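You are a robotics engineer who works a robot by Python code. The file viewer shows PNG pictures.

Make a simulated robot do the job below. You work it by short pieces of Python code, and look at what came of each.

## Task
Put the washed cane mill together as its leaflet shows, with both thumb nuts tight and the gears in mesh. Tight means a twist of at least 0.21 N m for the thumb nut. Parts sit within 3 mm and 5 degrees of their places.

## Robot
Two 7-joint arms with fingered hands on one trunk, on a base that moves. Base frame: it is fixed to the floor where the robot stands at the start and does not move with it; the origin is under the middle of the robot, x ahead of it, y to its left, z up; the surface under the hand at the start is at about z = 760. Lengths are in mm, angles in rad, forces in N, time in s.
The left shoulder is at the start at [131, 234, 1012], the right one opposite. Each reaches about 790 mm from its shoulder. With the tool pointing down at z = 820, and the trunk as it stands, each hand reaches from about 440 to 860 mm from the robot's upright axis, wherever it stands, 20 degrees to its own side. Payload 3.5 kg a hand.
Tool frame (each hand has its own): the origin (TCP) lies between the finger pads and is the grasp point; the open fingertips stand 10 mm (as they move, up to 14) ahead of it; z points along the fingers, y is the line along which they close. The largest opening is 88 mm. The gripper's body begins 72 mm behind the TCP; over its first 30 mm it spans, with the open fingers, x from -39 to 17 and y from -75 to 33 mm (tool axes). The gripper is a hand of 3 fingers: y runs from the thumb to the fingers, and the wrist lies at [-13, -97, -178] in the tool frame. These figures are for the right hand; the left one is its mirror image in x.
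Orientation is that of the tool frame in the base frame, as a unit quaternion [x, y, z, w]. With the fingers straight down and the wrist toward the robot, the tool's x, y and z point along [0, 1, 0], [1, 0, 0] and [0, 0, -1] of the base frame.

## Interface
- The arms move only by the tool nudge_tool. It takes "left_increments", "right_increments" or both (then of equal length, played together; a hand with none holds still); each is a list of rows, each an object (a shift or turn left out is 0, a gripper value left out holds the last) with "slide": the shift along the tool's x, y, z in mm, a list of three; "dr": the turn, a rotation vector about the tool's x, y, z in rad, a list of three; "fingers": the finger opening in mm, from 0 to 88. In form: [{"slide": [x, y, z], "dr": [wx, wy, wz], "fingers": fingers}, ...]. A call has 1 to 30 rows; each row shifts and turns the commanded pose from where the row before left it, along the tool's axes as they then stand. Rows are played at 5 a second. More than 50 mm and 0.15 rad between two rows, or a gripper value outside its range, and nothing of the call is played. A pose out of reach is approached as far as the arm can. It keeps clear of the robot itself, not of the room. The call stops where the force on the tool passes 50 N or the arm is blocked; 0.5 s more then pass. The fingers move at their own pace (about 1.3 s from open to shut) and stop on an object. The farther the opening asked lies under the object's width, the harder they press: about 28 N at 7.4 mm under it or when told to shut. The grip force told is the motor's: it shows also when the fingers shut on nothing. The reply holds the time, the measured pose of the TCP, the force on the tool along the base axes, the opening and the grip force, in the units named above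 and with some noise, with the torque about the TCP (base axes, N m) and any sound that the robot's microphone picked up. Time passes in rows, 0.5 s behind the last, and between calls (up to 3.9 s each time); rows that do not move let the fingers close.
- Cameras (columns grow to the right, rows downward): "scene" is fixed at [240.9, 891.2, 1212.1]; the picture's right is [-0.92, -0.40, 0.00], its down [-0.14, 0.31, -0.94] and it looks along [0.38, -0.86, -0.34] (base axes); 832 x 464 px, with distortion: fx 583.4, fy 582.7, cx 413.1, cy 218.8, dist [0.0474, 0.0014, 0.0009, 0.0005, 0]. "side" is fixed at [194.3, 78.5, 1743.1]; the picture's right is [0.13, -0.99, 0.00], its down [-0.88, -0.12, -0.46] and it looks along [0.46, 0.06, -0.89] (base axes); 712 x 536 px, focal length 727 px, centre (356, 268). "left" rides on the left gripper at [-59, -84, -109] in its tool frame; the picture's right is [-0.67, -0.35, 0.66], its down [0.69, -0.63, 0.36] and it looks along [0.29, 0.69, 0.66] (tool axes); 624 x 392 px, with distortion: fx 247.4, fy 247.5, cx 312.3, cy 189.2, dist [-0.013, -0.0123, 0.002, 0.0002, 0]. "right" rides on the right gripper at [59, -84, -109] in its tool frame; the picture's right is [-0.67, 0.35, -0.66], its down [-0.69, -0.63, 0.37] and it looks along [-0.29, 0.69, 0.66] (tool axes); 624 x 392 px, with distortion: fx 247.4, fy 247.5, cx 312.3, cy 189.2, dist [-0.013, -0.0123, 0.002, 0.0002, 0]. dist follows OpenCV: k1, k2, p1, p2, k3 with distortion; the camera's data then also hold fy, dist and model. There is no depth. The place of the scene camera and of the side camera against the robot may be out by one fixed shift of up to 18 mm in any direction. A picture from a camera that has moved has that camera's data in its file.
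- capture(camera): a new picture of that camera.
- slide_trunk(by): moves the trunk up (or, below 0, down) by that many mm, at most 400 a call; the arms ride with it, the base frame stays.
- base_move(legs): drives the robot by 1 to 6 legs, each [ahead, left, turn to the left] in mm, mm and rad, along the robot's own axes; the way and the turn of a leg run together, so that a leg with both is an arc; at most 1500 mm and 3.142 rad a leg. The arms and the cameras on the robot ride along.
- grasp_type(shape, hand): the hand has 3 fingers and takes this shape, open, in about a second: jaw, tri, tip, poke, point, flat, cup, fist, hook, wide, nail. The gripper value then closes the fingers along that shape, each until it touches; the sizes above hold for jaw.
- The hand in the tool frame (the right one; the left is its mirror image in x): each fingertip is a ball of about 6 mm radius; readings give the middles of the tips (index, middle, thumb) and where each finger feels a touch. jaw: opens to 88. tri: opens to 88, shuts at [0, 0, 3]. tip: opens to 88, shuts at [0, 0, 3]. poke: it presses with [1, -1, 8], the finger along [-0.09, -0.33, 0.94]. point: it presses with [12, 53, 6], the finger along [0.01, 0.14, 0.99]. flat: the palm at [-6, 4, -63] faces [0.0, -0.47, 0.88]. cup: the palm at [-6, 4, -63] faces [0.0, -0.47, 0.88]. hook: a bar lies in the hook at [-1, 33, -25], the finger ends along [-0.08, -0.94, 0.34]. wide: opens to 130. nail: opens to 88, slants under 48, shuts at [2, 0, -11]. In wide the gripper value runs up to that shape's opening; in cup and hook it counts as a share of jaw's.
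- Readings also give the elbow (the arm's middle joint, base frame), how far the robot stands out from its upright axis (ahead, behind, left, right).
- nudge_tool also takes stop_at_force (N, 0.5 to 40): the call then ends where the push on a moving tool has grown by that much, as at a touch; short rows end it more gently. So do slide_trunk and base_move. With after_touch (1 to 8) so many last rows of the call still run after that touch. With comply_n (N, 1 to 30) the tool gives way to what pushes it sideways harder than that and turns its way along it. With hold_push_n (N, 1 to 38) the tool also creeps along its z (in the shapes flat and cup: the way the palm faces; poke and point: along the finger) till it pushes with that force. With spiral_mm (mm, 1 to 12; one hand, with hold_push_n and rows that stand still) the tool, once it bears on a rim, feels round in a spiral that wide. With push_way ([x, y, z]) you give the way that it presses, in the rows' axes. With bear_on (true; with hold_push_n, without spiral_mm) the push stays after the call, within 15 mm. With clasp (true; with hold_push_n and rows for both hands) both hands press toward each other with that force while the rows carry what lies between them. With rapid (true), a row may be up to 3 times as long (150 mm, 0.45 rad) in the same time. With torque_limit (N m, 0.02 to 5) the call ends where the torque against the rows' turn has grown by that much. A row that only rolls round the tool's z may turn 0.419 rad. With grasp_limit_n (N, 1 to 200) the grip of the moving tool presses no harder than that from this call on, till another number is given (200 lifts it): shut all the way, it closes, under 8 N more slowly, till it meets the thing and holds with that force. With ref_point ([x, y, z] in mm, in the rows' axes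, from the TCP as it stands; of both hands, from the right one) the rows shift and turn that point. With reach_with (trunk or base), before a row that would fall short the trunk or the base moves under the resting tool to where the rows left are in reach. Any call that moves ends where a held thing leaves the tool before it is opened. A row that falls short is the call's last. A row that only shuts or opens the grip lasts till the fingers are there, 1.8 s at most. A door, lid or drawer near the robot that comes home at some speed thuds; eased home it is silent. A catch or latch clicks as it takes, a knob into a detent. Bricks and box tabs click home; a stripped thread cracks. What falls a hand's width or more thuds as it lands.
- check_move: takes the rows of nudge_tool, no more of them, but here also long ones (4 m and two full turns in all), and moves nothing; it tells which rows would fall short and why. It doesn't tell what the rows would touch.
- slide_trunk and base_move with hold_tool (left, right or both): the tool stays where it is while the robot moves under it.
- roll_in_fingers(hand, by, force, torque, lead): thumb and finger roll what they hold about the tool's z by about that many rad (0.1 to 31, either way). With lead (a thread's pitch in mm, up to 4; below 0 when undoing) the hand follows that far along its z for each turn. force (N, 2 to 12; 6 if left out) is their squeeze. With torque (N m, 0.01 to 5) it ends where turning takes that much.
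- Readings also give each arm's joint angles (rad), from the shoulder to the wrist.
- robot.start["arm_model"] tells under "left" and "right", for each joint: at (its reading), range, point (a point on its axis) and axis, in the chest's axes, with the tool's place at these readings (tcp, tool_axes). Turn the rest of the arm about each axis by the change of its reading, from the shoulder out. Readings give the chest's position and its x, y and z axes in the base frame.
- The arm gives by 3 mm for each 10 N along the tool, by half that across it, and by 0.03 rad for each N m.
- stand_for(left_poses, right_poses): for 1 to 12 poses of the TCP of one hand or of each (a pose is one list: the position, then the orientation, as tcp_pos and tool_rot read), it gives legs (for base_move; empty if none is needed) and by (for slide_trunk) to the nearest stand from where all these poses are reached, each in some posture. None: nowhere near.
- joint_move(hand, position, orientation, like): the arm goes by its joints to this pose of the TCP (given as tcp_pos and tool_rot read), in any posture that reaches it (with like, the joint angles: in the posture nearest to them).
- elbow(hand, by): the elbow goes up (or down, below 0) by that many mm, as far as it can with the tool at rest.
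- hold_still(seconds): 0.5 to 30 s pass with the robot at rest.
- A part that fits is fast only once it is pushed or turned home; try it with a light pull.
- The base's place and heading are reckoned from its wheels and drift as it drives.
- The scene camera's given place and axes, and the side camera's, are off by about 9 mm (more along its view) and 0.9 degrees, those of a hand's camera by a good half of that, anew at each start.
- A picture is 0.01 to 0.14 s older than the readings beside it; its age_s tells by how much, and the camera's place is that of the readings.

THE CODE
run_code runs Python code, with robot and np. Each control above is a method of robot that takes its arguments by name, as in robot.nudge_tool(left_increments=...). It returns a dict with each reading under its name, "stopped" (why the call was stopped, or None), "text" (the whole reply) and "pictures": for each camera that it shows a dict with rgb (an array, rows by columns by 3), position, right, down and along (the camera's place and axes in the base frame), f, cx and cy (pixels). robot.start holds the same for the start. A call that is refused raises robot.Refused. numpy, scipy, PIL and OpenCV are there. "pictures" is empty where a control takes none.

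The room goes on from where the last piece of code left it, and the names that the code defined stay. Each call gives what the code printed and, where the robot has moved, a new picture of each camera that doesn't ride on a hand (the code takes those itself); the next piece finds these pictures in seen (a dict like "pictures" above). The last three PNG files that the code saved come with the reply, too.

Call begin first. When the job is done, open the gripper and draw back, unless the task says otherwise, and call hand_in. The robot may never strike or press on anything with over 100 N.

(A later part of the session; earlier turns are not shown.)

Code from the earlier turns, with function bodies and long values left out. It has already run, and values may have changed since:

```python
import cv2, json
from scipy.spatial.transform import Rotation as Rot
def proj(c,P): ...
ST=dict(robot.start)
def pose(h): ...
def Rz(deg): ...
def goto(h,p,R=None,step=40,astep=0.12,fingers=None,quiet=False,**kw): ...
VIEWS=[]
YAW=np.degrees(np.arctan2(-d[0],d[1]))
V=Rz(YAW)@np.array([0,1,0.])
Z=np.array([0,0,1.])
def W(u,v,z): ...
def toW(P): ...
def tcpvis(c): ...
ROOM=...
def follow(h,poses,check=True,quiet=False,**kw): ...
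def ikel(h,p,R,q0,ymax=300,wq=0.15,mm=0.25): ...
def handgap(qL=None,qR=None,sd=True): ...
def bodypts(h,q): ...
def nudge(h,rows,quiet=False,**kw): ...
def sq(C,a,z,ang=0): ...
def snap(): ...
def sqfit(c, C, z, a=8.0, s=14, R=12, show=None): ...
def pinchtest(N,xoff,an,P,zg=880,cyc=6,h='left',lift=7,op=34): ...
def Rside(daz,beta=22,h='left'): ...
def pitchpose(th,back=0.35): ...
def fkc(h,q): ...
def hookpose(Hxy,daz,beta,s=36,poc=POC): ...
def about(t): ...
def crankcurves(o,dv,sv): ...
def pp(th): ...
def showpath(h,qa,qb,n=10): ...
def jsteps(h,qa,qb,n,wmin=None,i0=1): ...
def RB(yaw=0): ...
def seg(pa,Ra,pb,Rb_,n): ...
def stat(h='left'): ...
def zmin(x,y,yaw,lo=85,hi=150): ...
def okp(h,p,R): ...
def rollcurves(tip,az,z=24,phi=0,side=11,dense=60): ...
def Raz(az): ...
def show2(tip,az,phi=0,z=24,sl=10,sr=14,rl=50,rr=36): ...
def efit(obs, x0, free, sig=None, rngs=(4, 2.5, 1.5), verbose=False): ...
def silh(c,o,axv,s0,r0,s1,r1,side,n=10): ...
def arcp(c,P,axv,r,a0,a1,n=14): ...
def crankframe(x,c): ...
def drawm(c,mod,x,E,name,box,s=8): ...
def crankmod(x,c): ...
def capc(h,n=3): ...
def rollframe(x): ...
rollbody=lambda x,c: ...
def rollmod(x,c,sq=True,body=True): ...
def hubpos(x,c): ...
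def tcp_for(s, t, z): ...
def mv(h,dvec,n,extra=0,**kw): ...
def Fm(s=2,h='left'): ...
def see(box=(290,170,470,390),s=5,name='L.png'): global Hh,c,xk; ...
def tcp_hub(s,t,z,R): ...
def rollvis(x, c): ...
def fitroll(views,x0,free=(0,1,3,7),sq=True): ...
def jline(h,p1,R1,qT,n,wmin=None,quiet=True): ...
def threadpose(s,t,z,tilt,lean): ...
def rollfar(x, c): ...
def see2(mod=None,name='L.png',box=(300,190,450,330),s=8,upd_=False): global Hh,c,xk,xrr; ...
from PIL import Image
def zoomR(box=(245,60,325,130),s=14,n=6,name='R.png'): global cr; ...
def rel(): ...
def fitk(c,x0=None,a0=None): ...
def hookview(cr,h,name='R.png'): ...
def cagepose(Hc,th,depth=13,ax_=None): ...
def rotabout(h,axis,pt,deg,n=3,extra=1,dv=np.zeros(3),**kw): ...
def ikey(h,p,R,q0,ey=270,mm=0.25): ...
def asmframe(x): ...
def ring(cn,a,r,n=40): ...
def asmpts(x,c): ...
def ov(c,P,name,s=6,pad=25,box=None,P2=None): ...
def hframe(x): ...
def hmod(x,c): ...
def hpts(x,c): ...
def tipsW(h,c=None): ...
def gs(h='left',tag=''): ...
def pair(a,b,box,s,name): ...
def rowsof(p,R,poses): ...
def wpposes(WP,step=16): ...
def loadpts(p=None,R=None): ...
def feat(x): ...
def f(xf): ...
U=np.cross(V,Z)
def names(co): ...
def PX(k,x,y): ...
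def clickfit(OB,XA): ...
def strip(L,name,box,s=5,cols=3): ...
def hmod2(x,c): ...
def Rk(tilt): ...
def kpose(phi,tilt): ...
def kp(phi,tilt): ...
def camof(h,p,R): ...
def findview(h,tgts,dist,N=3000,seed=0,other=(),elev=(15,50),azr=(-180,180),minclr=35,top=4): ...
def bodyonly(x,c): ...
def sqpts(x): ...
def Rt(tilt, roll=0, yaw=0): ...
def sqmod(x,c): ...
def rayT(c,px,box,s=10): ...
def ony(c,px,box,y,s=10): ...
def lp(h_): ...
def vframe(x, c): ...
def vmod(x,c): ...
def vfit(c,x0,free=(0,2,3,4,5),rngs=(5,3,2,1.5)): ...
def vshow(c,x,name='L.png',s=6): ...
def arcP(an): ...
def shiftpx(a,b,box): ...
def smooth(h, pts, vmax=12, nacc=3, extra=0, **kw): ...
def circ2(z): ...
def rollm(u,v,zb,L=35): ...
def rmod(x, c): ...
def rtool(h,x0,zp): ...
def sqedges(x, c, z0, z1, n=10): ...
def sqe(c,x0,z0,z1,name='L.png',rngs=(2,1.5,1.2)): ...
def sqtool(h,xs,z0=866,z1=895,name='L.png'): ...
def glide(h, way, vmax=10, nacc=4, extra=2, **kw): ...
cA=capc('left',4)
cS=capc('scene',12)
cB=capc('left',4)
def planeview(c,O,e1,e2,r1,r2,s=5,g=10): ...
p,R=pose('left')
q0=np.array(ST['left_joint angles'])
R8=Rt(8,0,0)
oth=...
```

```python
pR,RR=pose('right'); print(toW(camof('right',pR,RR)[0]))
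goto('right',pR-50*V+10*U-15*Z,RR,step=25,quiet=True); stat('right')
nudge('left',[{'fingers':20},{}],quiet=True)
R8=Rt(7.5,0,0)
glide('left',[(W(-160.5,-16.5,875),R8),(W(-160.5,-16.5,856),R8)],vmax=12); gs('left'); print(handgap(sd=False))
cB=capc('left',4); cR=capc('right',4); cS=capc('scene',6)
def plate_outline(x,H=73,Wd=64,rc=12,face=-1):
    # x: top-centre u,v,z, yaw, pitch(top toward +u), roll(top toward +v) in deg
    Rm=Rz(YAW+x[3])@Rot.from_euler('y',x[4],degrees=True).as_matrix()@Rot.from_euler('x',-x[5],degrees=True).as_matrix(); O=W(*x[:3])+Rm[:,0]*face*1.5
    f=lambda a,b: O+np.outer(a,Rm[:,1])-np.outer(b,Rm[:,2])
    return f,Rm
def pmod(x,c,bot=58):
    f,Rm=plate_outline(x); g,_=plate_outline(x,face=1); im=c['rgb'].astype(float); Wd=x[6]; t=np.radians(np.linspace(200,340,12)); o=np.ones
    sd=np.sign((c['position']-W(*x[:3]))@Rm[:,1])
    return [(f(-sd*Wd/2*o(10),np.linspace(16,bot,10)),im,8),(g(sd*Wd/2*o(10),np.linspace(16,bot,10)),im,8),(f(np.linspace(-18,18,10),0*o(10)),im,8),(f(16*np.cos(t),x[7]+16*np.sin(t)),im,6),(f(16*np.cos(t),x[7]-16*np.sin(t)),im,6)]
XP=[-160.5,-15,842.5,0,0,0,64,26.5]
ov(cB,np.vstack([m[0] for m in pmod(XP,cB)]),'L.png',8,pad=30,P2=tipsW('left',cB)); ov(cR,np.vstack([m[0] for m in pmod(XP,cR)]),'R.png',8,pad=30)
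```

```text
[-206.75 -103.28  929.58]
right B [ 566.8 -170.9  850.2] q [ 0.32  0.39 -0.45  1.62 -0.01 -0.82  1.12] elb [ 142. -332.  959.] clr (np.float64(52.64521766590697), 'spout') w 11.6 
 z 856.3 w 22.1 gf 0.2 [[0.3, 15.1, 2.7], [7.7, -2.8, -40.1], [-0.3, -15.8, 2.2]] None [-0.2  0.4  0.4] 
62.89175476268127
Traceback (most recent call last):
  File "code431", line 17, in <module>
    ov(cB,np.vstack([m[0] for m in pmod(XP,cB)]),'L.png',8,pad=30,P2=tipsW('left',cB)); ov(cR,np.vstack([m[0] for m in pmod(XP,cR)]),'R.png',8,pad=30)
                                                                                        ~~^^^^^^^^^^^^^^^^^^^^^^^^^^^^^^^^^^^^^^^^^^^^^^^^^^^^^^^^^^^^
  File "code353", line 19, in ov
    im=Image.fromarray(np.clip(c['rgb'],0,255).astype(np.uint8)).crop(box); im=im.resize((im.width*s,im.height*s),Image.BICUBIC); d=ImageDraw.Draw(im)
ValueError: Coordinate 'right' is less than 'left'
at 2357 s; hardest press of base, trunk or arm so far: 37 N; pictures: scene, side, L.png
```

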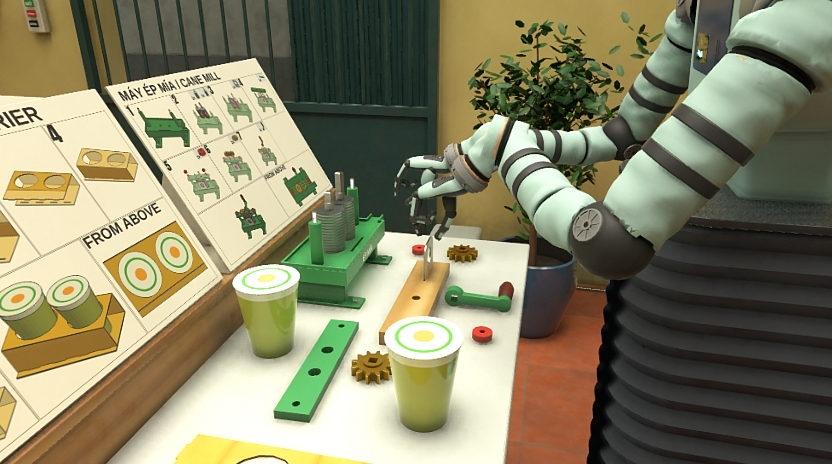

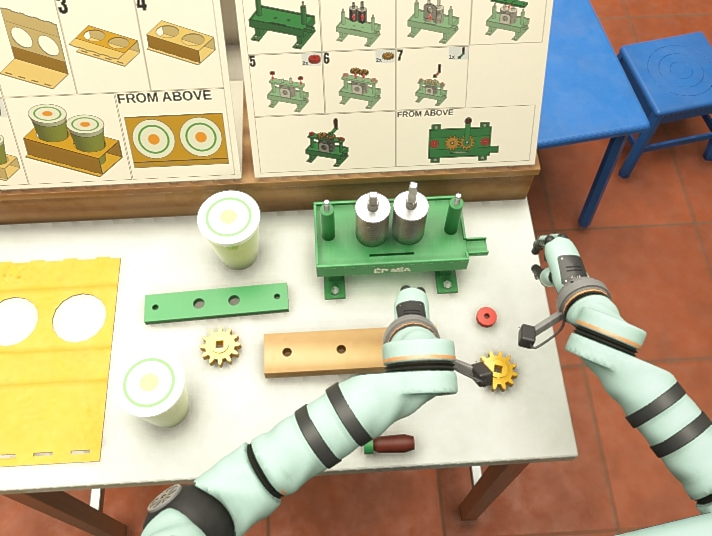

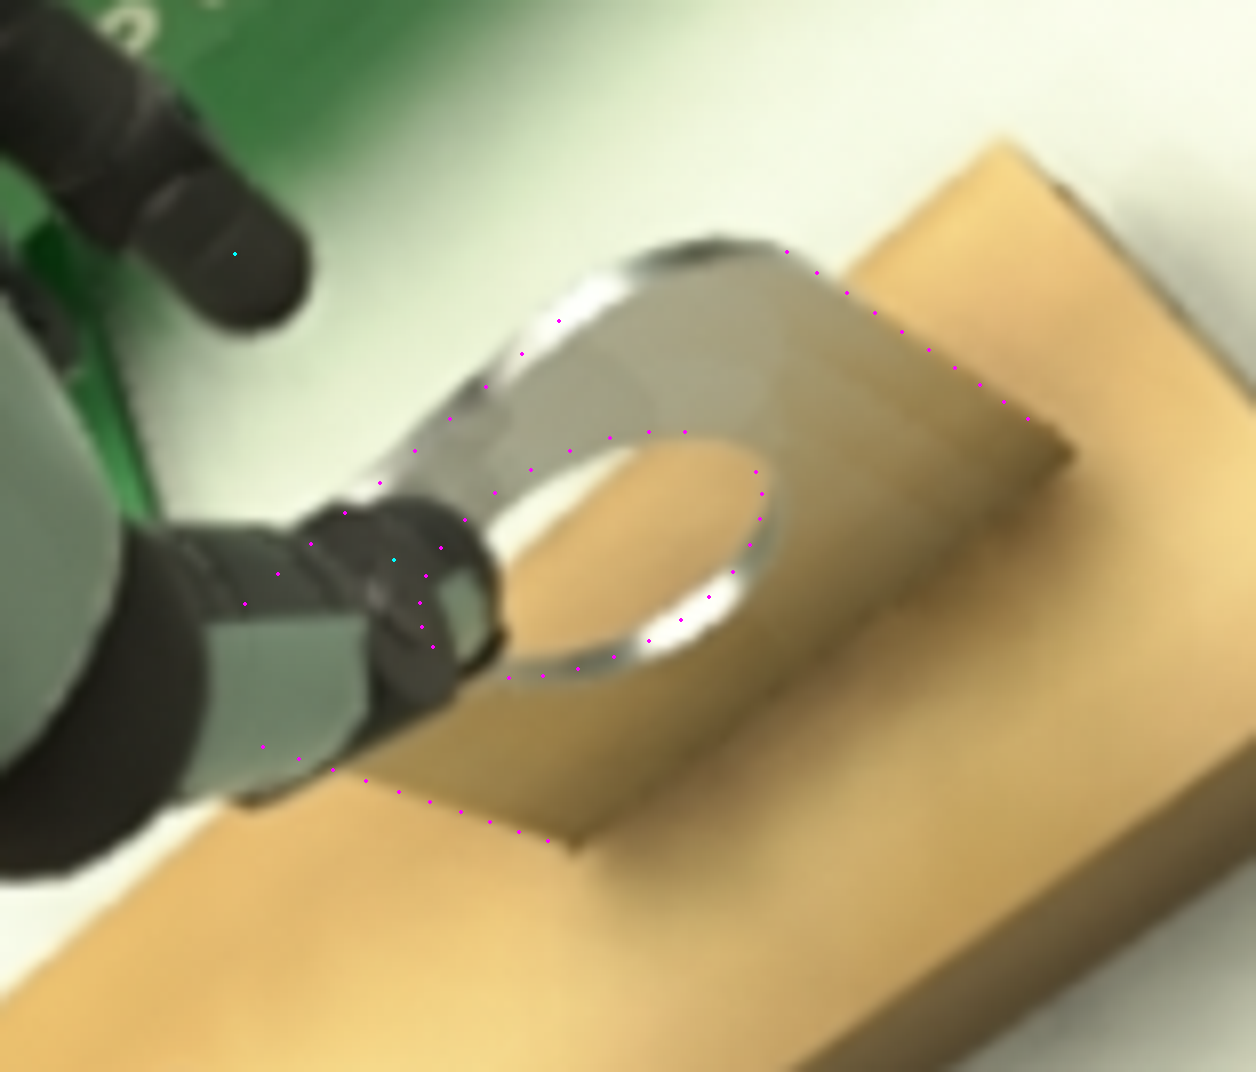

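```python
x,E=efit([(cB,pmod)],XP,[0,1,7],sig=[1,2,1,2,1,1,1,2],rngs=(3,2,1.5)); print(x.round(1))
p,R=tcpvis(cB); print('plate top in tool',(R.T@(W(*x[:3])-p)).round(1),toW(p))
p0=pose('left')[0]; tgt=W(x[0]+0.7,x[1]-1.5,839.3)+(p0-p)
glide('left',[(tgt,R8)],vmax=5,nacc=2,stop_at_force=4); gs('left')
nudge('left',[{'fingers':0},{},{},{},{}],quiet=True,grasp_limit_n=8); gs('left','8')
cB=capc('left',4); p,R=tcpvis(cB); print(toW(p))
ov(cB,np.vstack([m[0] for m in pmod(x,cB)]),'L.png',8,pad=30,P2=tipsW('left',cB))
cS=capc('scene',8); Image.fromarray(planeview(cS,W(-162,-15,0),U,-Z,(-45,45),(-880,-755),8)).save('S.png')
```

```text
[-161.2  -15.8  842.5    0.     0.     0.    64.    28.7]
plate top in tool [ 0.7 -2.3 13.8] [-160.78  -16.53  856.51]
 z 840.3 w 22.1 gf 0.0 [[0.3, 15.1, 2.7], [7.7, -2.8, -40.1], [-0.3, -15.8, 2.2]] None [ 0.2  0.1 -0.6] 
8 z 840.0 w 0.0 gf 8.4 [[-2.4, 4.0, 4.6], [7.3, -2.9, -47.0], [0.0, -5.3, 3.0]] [[-1.8, 2.1, 2.8], None, [0.3, -0.2, 3.5]] [0.2 0.1 0.2] 
[-158.06  -16.19  838.73]
at 2361 s; hardest press of base, trunk or arm so far: 37 N; pictures: scene, side, L.png, S.png
```

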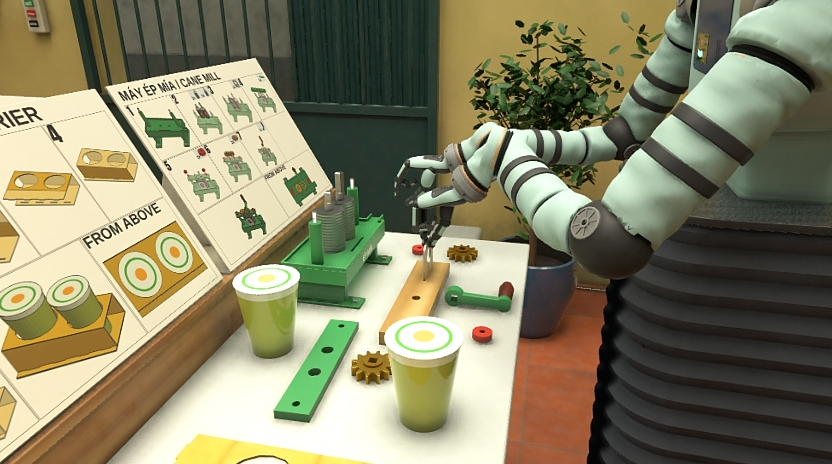

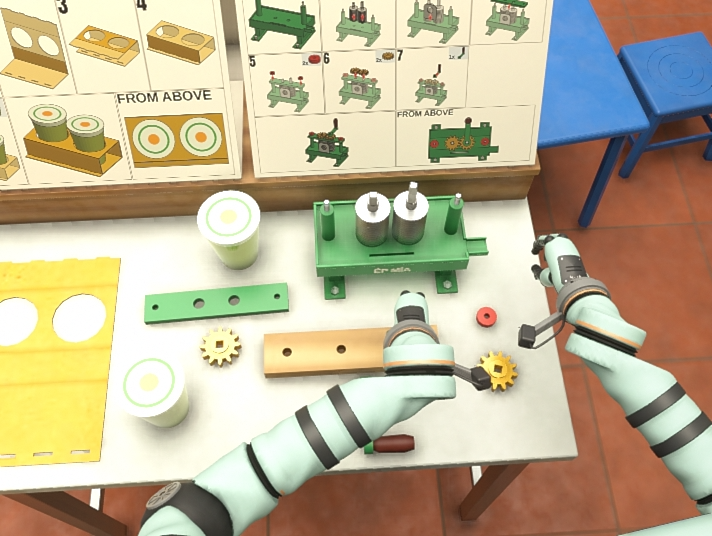

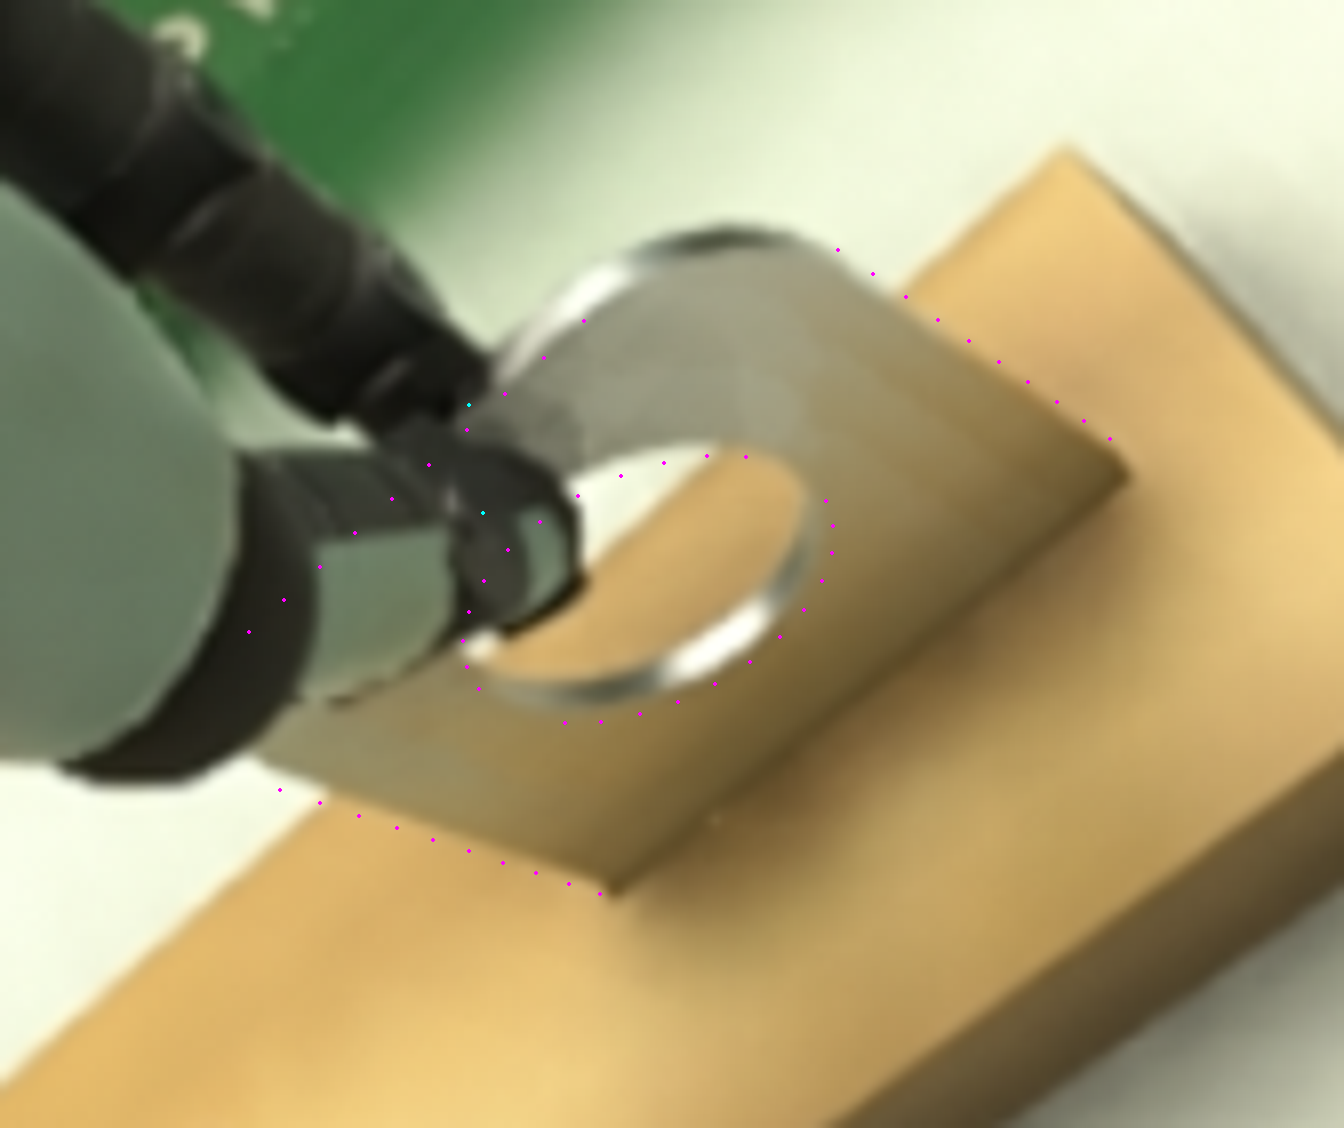

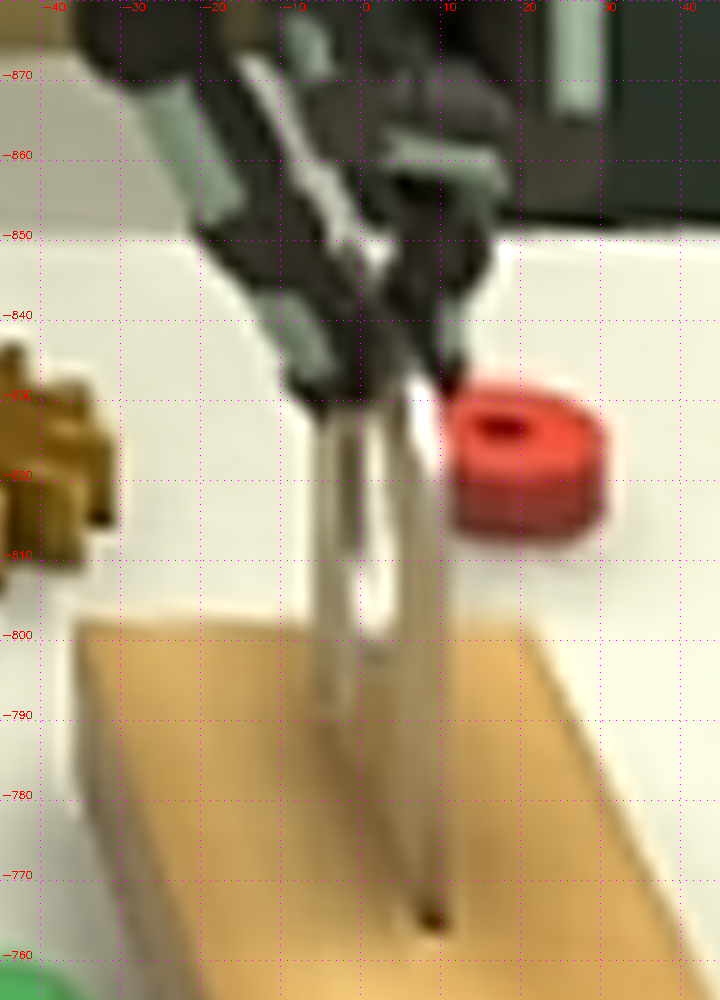

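```python
mv('left',8*Z,4,extra=2,stop_at_force=5); gs('left','8')
if not ST['stopped']:
    mv('left',22*Z,6,extra=3,stop_at_force=5); gs('left','30')
cB=capc('left',4); p,R=tcpvis(cB); print(toW(p))
x=np.array(XP,float); x[:3]=toW(p)+[-1,1,3.5]
ov(cB,np.vstack([m[0] for m in pmod(x,cB,72)]),'L.png',8,pad=30,P2=tipsW('left',cB))
cS=capc('scene',8); Image.fromarray(planeview(cS,W(-162,-15,0),U,-Z,(-45,45),(-900,-765),7)).save('S.png')
```

```text
8 z 847.5 w 0.0 gf 8.4 [[-2.4, 4.0, 4.6], [7.8, -1.6, -48.5], [0.0, -5.3, 3.0]] [[-2.1, 1.2, 3.3], None, [0.3, -0.9, 2.8]] [-0.3  0.1 -0.8] 
30 z 868.3 w 0.0 gf 8.1 [[-2.4, 4.0, 4.6], [7.8, -1.6, -48.5], [0.0, -5.3, 3.0]] [[-1.6, 1.9, 3.1], None, [-1.2, -0.8, 3.3]] [ 0.2 -0.2 -0.4] 
[-158.22  -17.49  868.74]
at 2365 s; hardest press of base, trunk or arm so far: 37 N; pictures: scene, side, L.png, S.png
```

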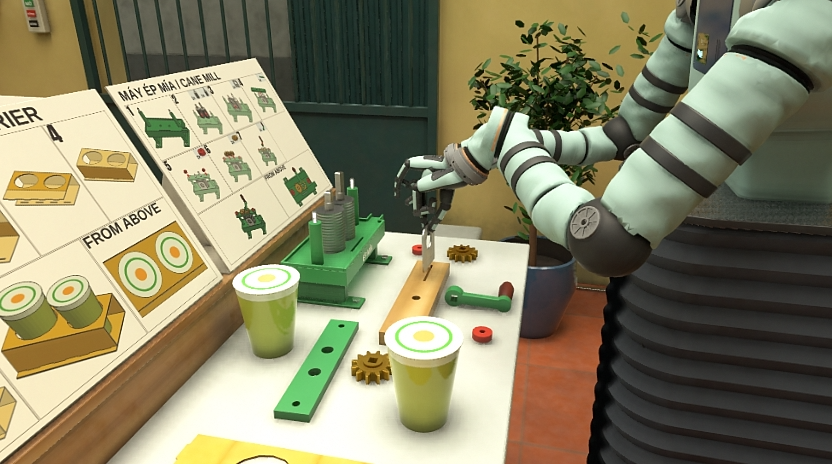

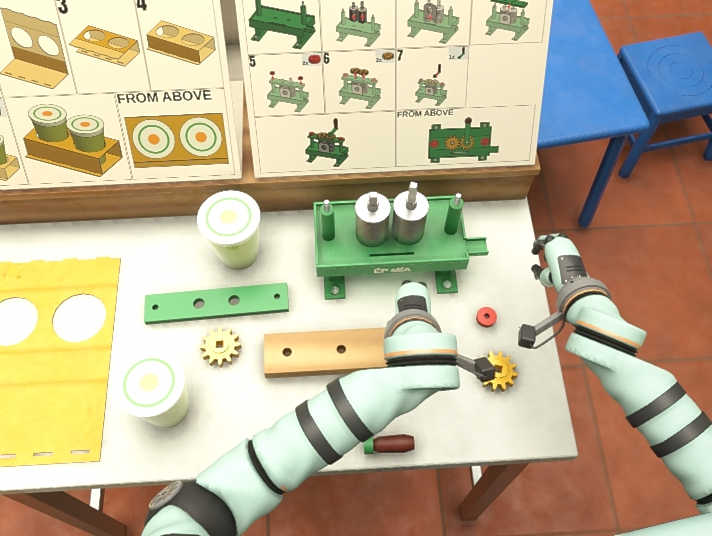

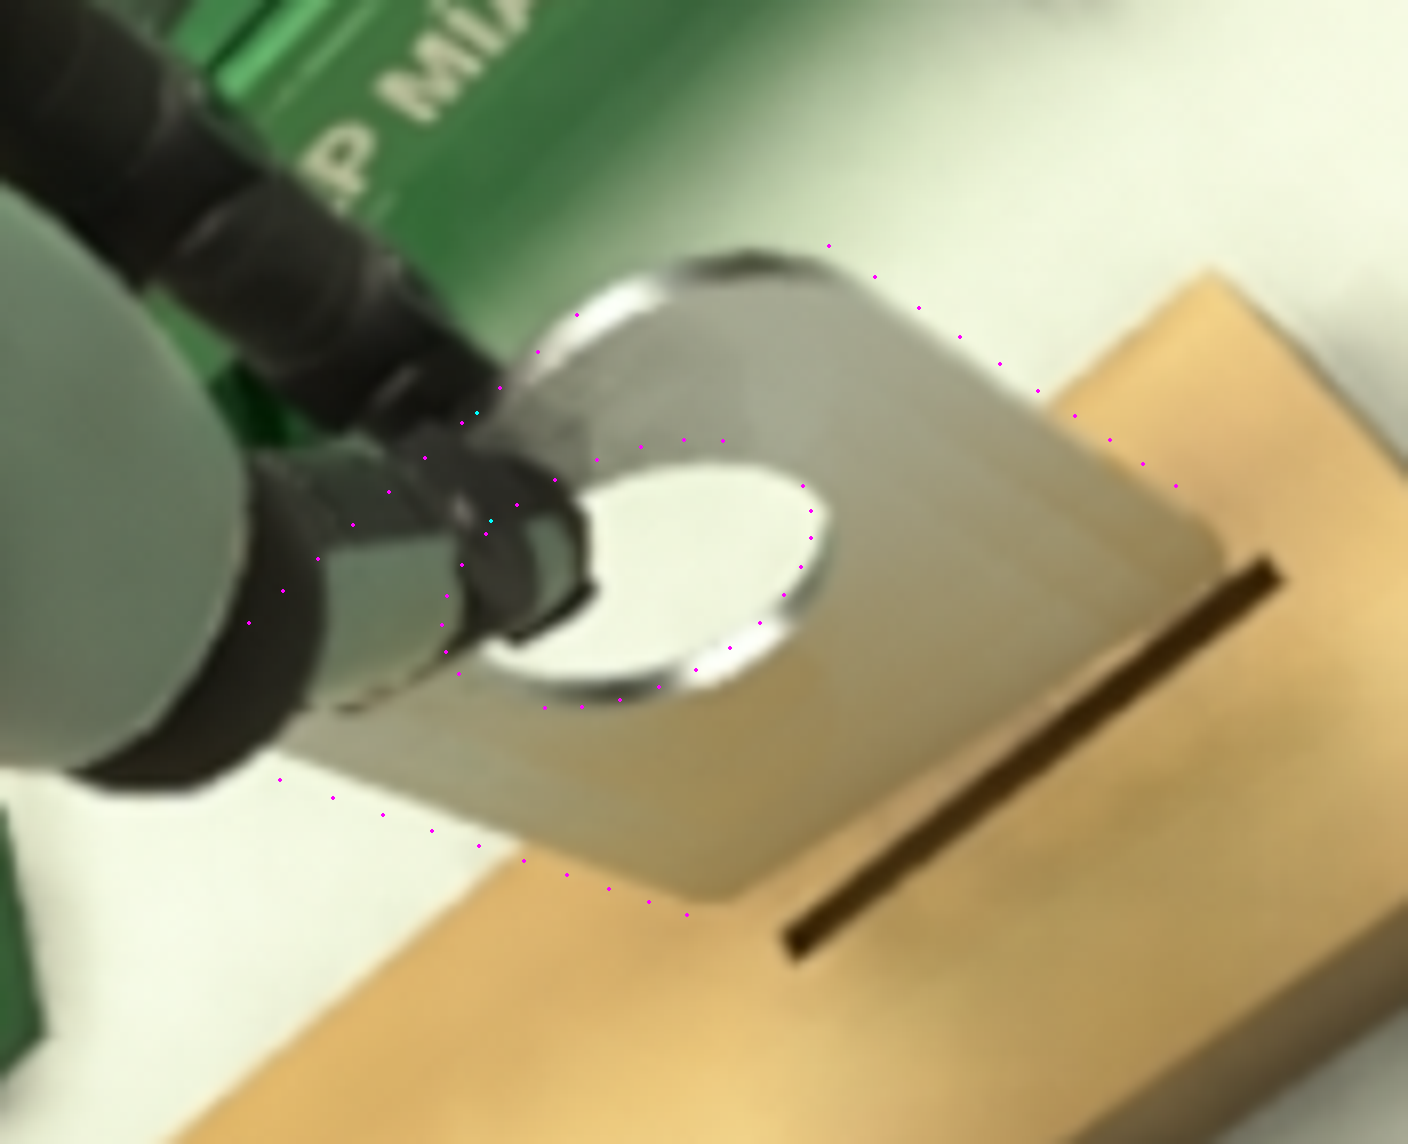

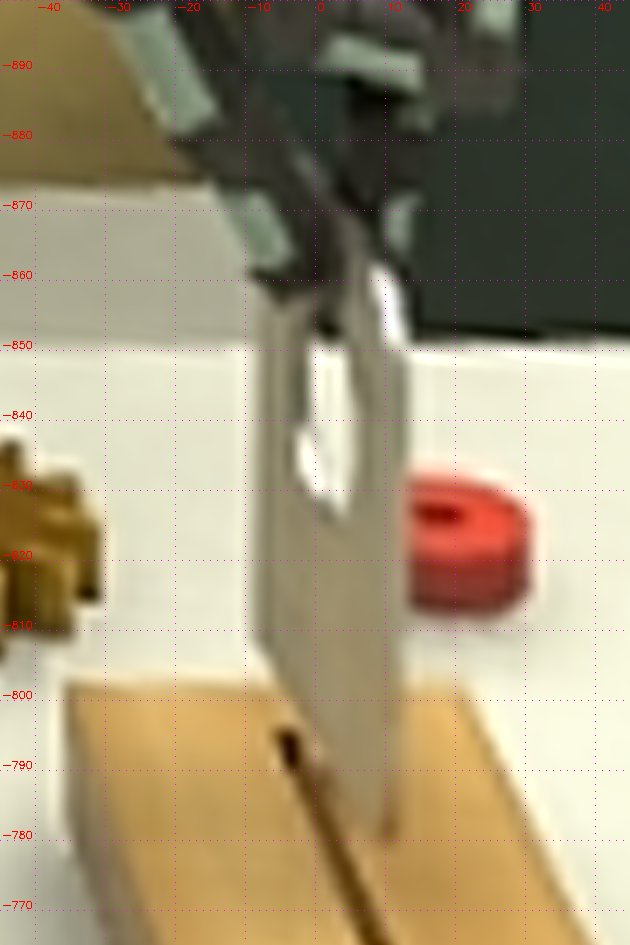

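```python
def pmod(x,c):
    f,Rm=plate_outline(x); g,_=plate_outline(x,face=1); im=c['rgb'].astype(float); Wd=x[6]; H=x[8]; o=np.ones
    d=c['position']-W(*x[:3]); sd=np.sign(d@Rm[:,1]); sd=-1 if d@Rm[:,1]<-Wd/2 else 1
    t=np.radians(np.linspace(215,285,8)); t2=np.radians(np.linspace(40,140,10))
    out=[(f(Wd/2*o(10),np.linspace(30,H-6,10)),im,8),((g if sd<0 else f)(-Wd/2*o(12),np.linspace(18,H-6,12)),im,8),(f(np.linspace(-26,26,14),H*o(14)),im,6)]
    if c['cam']=='left': out+=[(f(16*np.cos(t),x[7]+16*np.sin(t)),im,8),(g(16*np.cos(t2),x[7]+16*np.sin(t2)),im,8)]
    return out
x=np.r_[toW(p)+[-1.5,0.5,3.5],-6,1,0,62,27.5,77]
x,E=efit([(cB,pmod)],x,[1,2,3,4,5,6,8],sig=[1,3,2,6,4,4,2,1,4],rngs=(5,3,2,1.5),verbose=True); print(x.round(1))
ov(cB,np.vstack([m[0] for m in pmod(x,cB)]),'L.png',8,pad=20)
ov(cS,np.vstack([m[0] for m in pmod(x,cS)]),'S.png',16,pad=10)
```

```text
n 50 med 0.17
[-159.7  -17.   871.8   -5.8    1.5    0.1   63.6   27.5   81.3]
at 2365 s; hardest press of base, trunk or arm so far: 37 N; pictures: L.png, S.png
```

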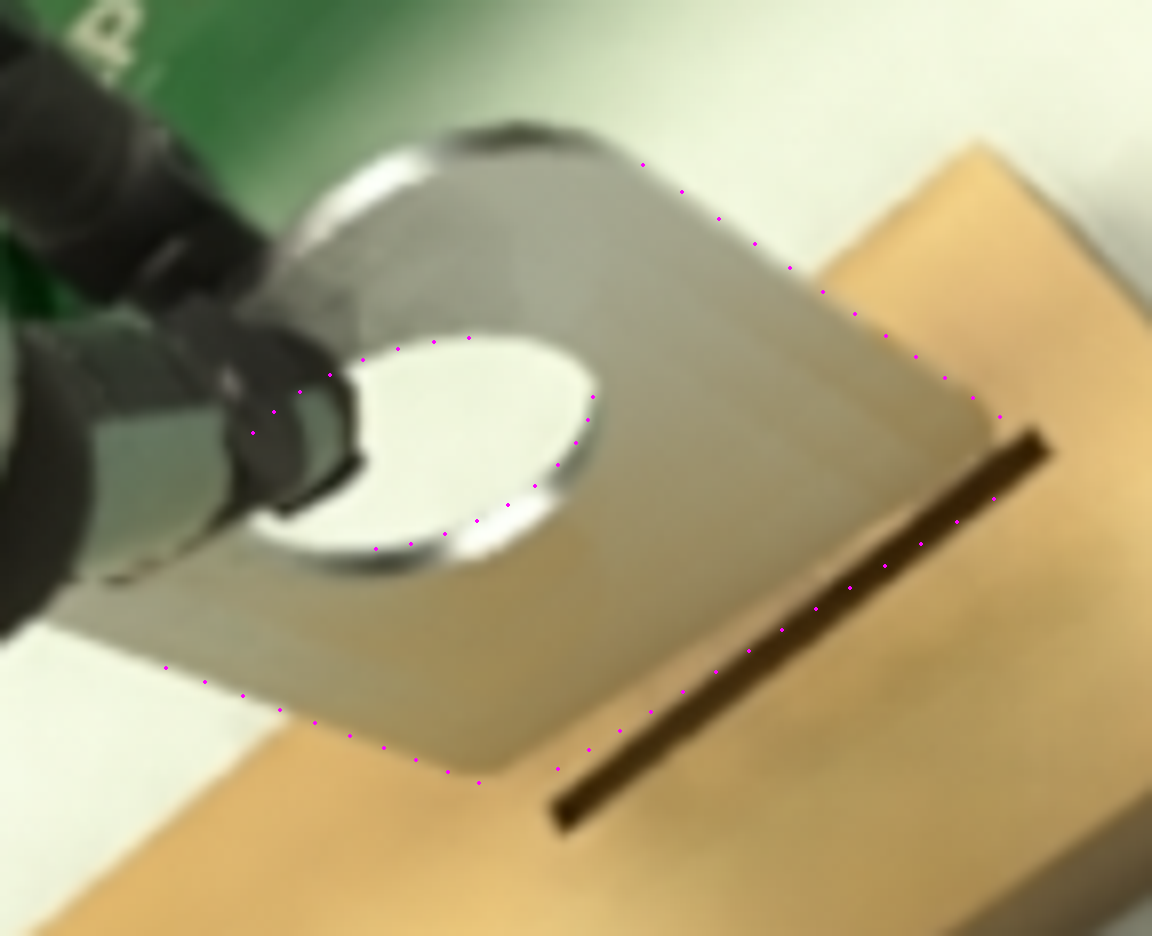

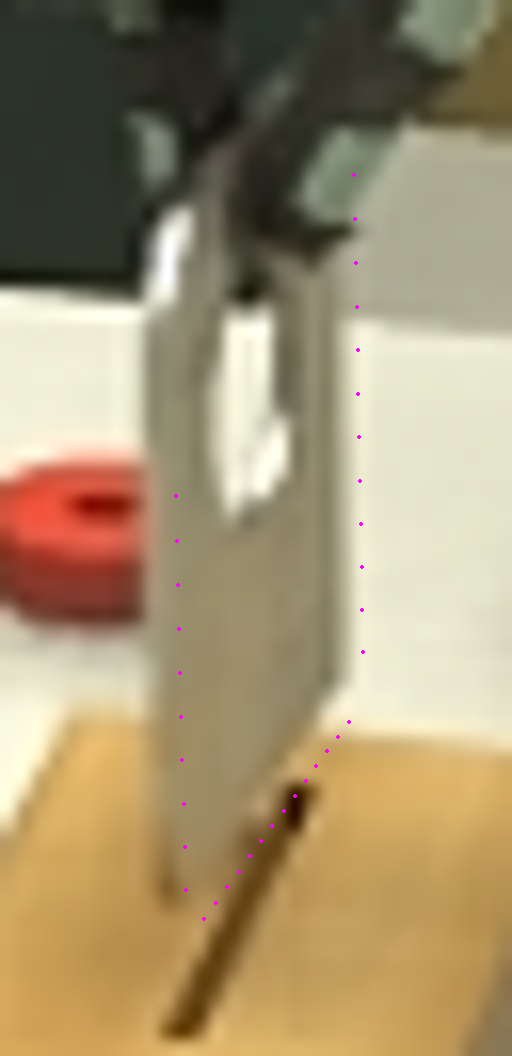

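```python
x[8]=74; x,E=efit([(cB,pmod)],x,[1,2,3,4,5,8],sig=[1,3,2,6,4,4,2,1,4],rngs=(2,1.5,1.2),verbose=True); print(x.round(1))
def inhand(x,c):
    p,R=tcpvis(c); f,Rm=plate_outline(x); return R.T@(W(*x[:3])-p),R.T@Rm
def fromhand(ih,c,x):
    p,R=tcpvis(c); Rm=Rz(-YAW)@R@ih[1]; e=Rot.from_matrix(Rm).as_euler('ZYX',degrees=True); y=np.array(x); y[:3]=toW(p+R@ih[0]); y[3:6]=[e[0],e[1],-e[2]]; return y
IH=inhand(x,cB); XP=x.copy(); print(IH[0].round(1), fromhand(IH,cB,x).round(1))
p,R=pose('left'); R1=Rz(-x[3])@R
def tcpfor(bot,R1): return bot-R1@(IH[0]-XP[8]*IH[1][:,2])
t1=tcpfor(W(-37,0,850),R1); print(toW(t1))
glide('left',[(np.r_[p[:2],t1[2]-8],R),(tcpfor(W(-130,-10,850),R1),R1),(tcpfor(W(-50,0,850),R1),R1)],vmax=12,stop_at_force=4) if False else glide('left',[(np.r_[p[:2],t1[2]-8],R),(tcpfor(W(-130,-10,850),R1),R1),(tcpfor(W(-52,0,850),R1),R1)],vmax=12)
gs('left'); print(handgap(sd=False))
glide('left',[(tcpfor(W(-38,0,846),R1),R1),(tcpfor(W(-37,0,838),R1),R1)],vmax=5,nacc=1,stop_at_force=3); gs('left')
cB=capc('left',4); x=fromhand(IH,cB,XP); x,E=efit([(cB,pmod)],x,[1,2,3,4,5],sig=[1,1,1,6,4,4,2,1,4],rngs=(2,1.5,1.2),verbose=True); print(x.round(1))
SL=np.array([W(u,v,828.7) for u in(-33.8,-37.7) for v in np.linspace(-33.2,32.2,14)])
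ov(cB,np.vstack([m[0] for m in pmod(x,cB)]),'L.png',8,pad=40,P2=SL)
cR=capc('right',4); ov(cR,np.vstack([m[0] for m in pmod(x,cR)]),'R.png',8,pad=50,P2=SL)
```

```text
n 54 med 0.1
[-159.7  -17.   871.9   -5.8    1.4    0.1   63.6   27.5   75.7]
[ 0.5 -1.1 -3.4] [-159.7  -17.   871.9   -5.8    1.4    0.1   63.6   27.5   75.7]
[-33.67  -0.33 922.51]
 z 922.6 w 0.0 gf 8.0 [[-2.4, 4.0, 4.6], [7.8, -1.6, -48.5], [-0.4, -5.5, 3.1]] [[0.3, 0.4, 3.0], None, [-0.6, -1.8, 2.7]] [ 0.3  0.5 -0.6] 
99.7387486225804
 z 909.1 w 0.0 gf 7.8 [[-3.1, 4.3, 4.1], [7.8, -1.6, -48.5], [-0.4, -5.5, 3.1]] [[-2.8, 0.3, 2.9], None, [-2.2, -1.2, 2.5]] [-0.3 -0.5 -0.9] 
n 32 med 0.29
[-35.3   4.  912.8  -4.9   0.9   4.2  63.6  27.5  75.7]
at 2371 s; hardest press of base, trunk or arm so far: 37 N; pictures: scene, side, L.png, R.png
```

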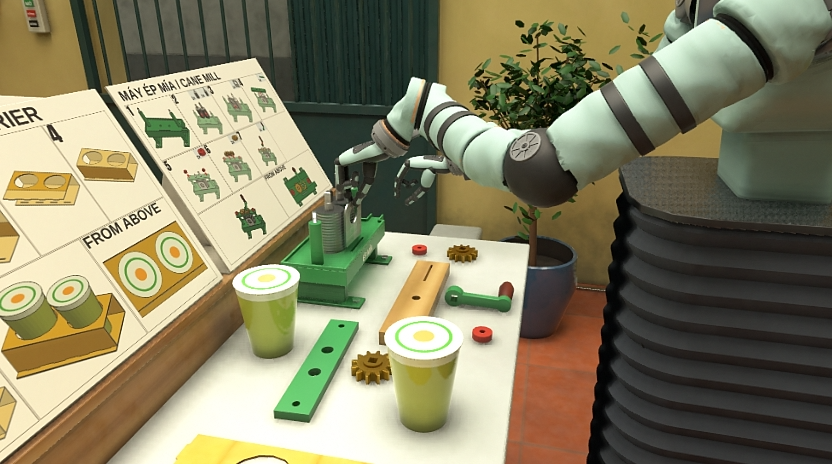

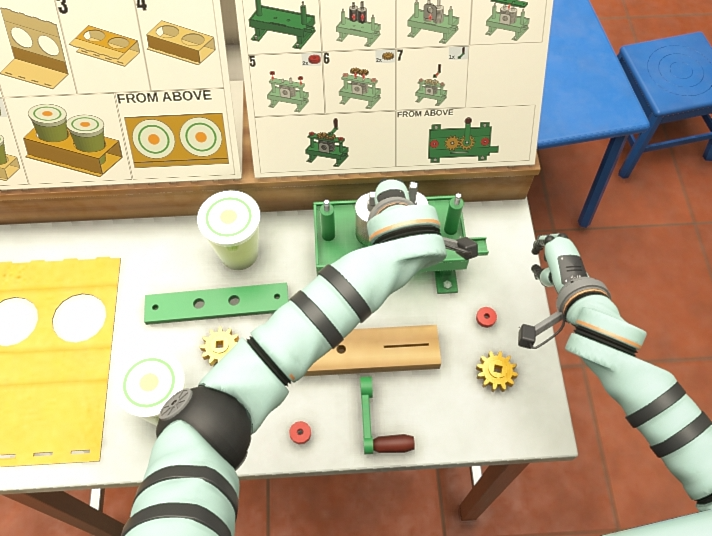

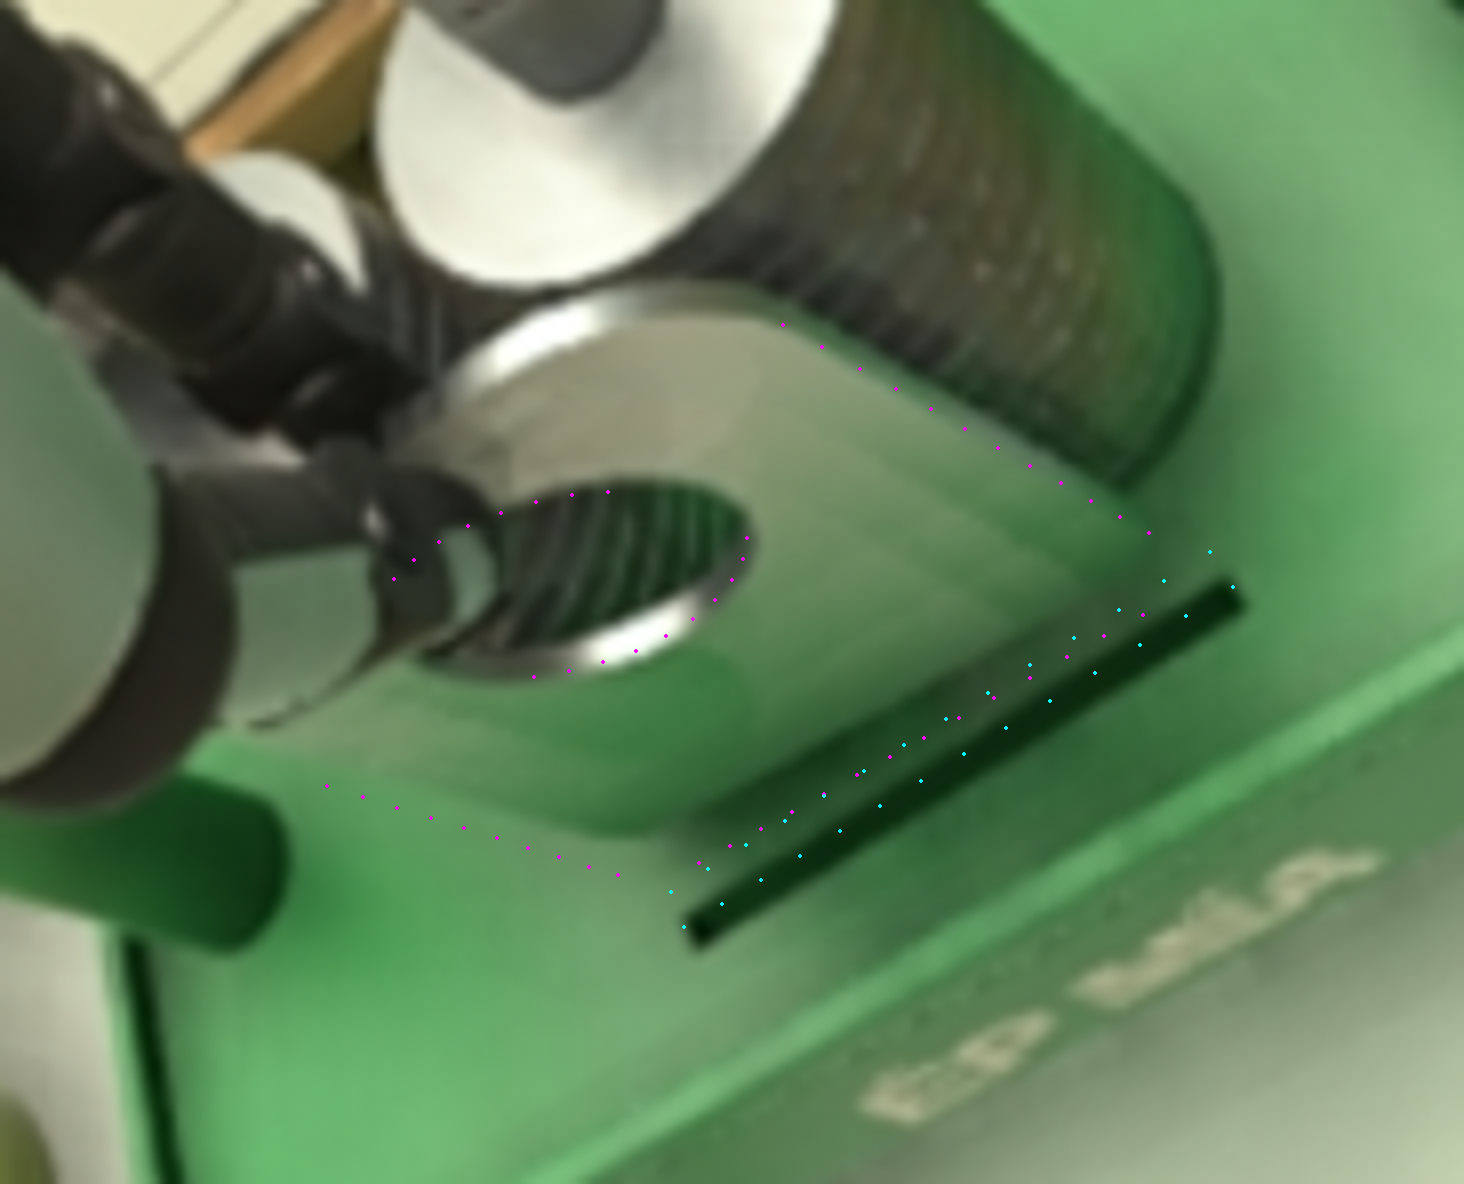

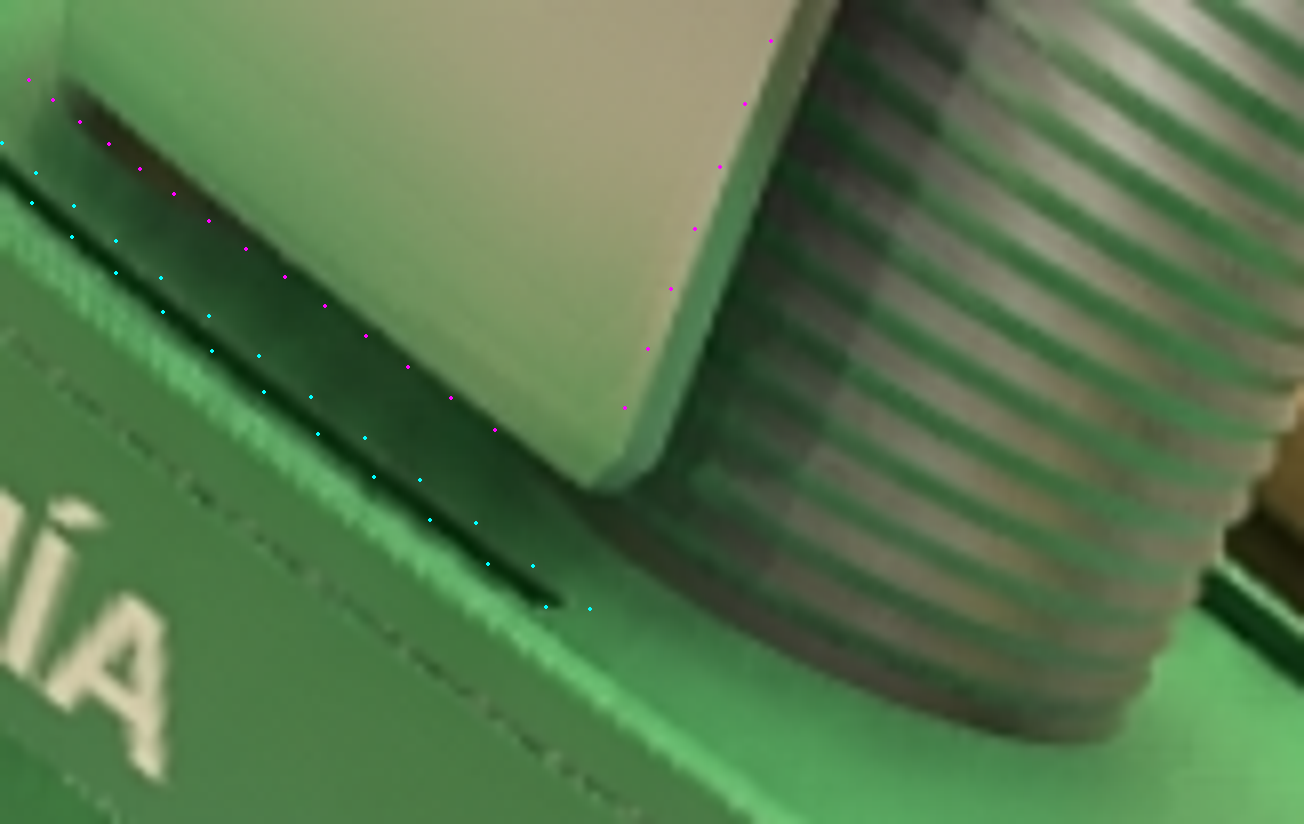

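```python
Lv=[c for c in VIEWS if c['cam']=='left'][-2:]
box=(310,190,490,330)
Image.fromarray(np.hstack([np.array(Image.fromarray(c['rgb']).crop(box).resize((900,700),Image.BICUBIC)) for c in Lv])).save('A.png')
def slotm(x,c):
    im=c['rgb'].astype(float); L=lambda a,b,n: np.array([W(a[0]+x[0]+(b[0]-a[0])*t,a[1]+x[1]+(b[1]-a[1])*t,828.7+x[2]) for t in np.linspace(0,1,n)])
    return [(L((-38.95,-30),(-38.95,30),14),im,10),(L((-35.05,-30),(-35.05,30),14),im,10),(L((-38,32.7),(-36,32.7),3),im,10),(L((-38,-32.7),(-36,-32.7),3),im,10)]
xo,E=efit([(cB,slotm)],[-1.5,0,0],[0,1],sig=[3,3,3],rngs=(2,1.5,1.2),verbose=True); print('slot offset in left cam',xo.round(2))
cB2=dict(cB); cB2['position']=cB['position']-xo[0]*U-xo[1]*V
x0=fromhand(IH,cB2,XP); print(x0.round(1))
best=[]
for yaw in(-8,-4,0):
  for pit in(-4,-2,0,2):
    y=x0.copy(); y[3]=yaw; y[4]=pit
    y,E=efit([(cB2,pmod)],y,[1,2,3,4,5],sig=[1,1,1,6,4,4,2,1,4],rngs=(3,2,1.5,1.0)); best.append((-len(E[0]),y))
best.sort(key=lambda t:t[0]); [print(n,y.round(1)) for n,y in best[:5]]; x=best[0][1]
SL=np.vstack([m[0] for m in slotm([0,0,0],cB)])
ov(cB2,np.vstack([m[0] for m in pmod(x,cB)]),'L.png',8,pad=40,P2=SL); ov(cR,np.vstack([m[0] for m in pmod(x,cR)]),'R.png',8,pad=50,P2=SL)
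```

```text
n 36 med 0.1
slot offset in left cam [-1.51 -0.67  0.  ]
[-33.8   3.6 913.7  -0.1   1.3   0.2  63.6  27.5  75.7]
-49 [-33.8   2.7 912.   -4.4  -2.8   1.8  63.6  27.5  75.7]
-49 [-33.8   2.7 911.9  -4.4  -2.8   1.8  63.6  27.5  75.7]
-49 [-33.8   2.7 912.   -4.5  -2.8   1.8  63.6  27.5  75.7]
-41 [-33.8   5.  913.   -5.6  -2.6   3.6  63.6  27.5  75.7]
-41 [-33.8   5.2 913.1  -5.5  -2.5   4.2  63.6  27.5  75.7]
at 2371 s; hardest press of base, trunk or arm so far: 37 N; pictures: A.png, L.png, R.png
```

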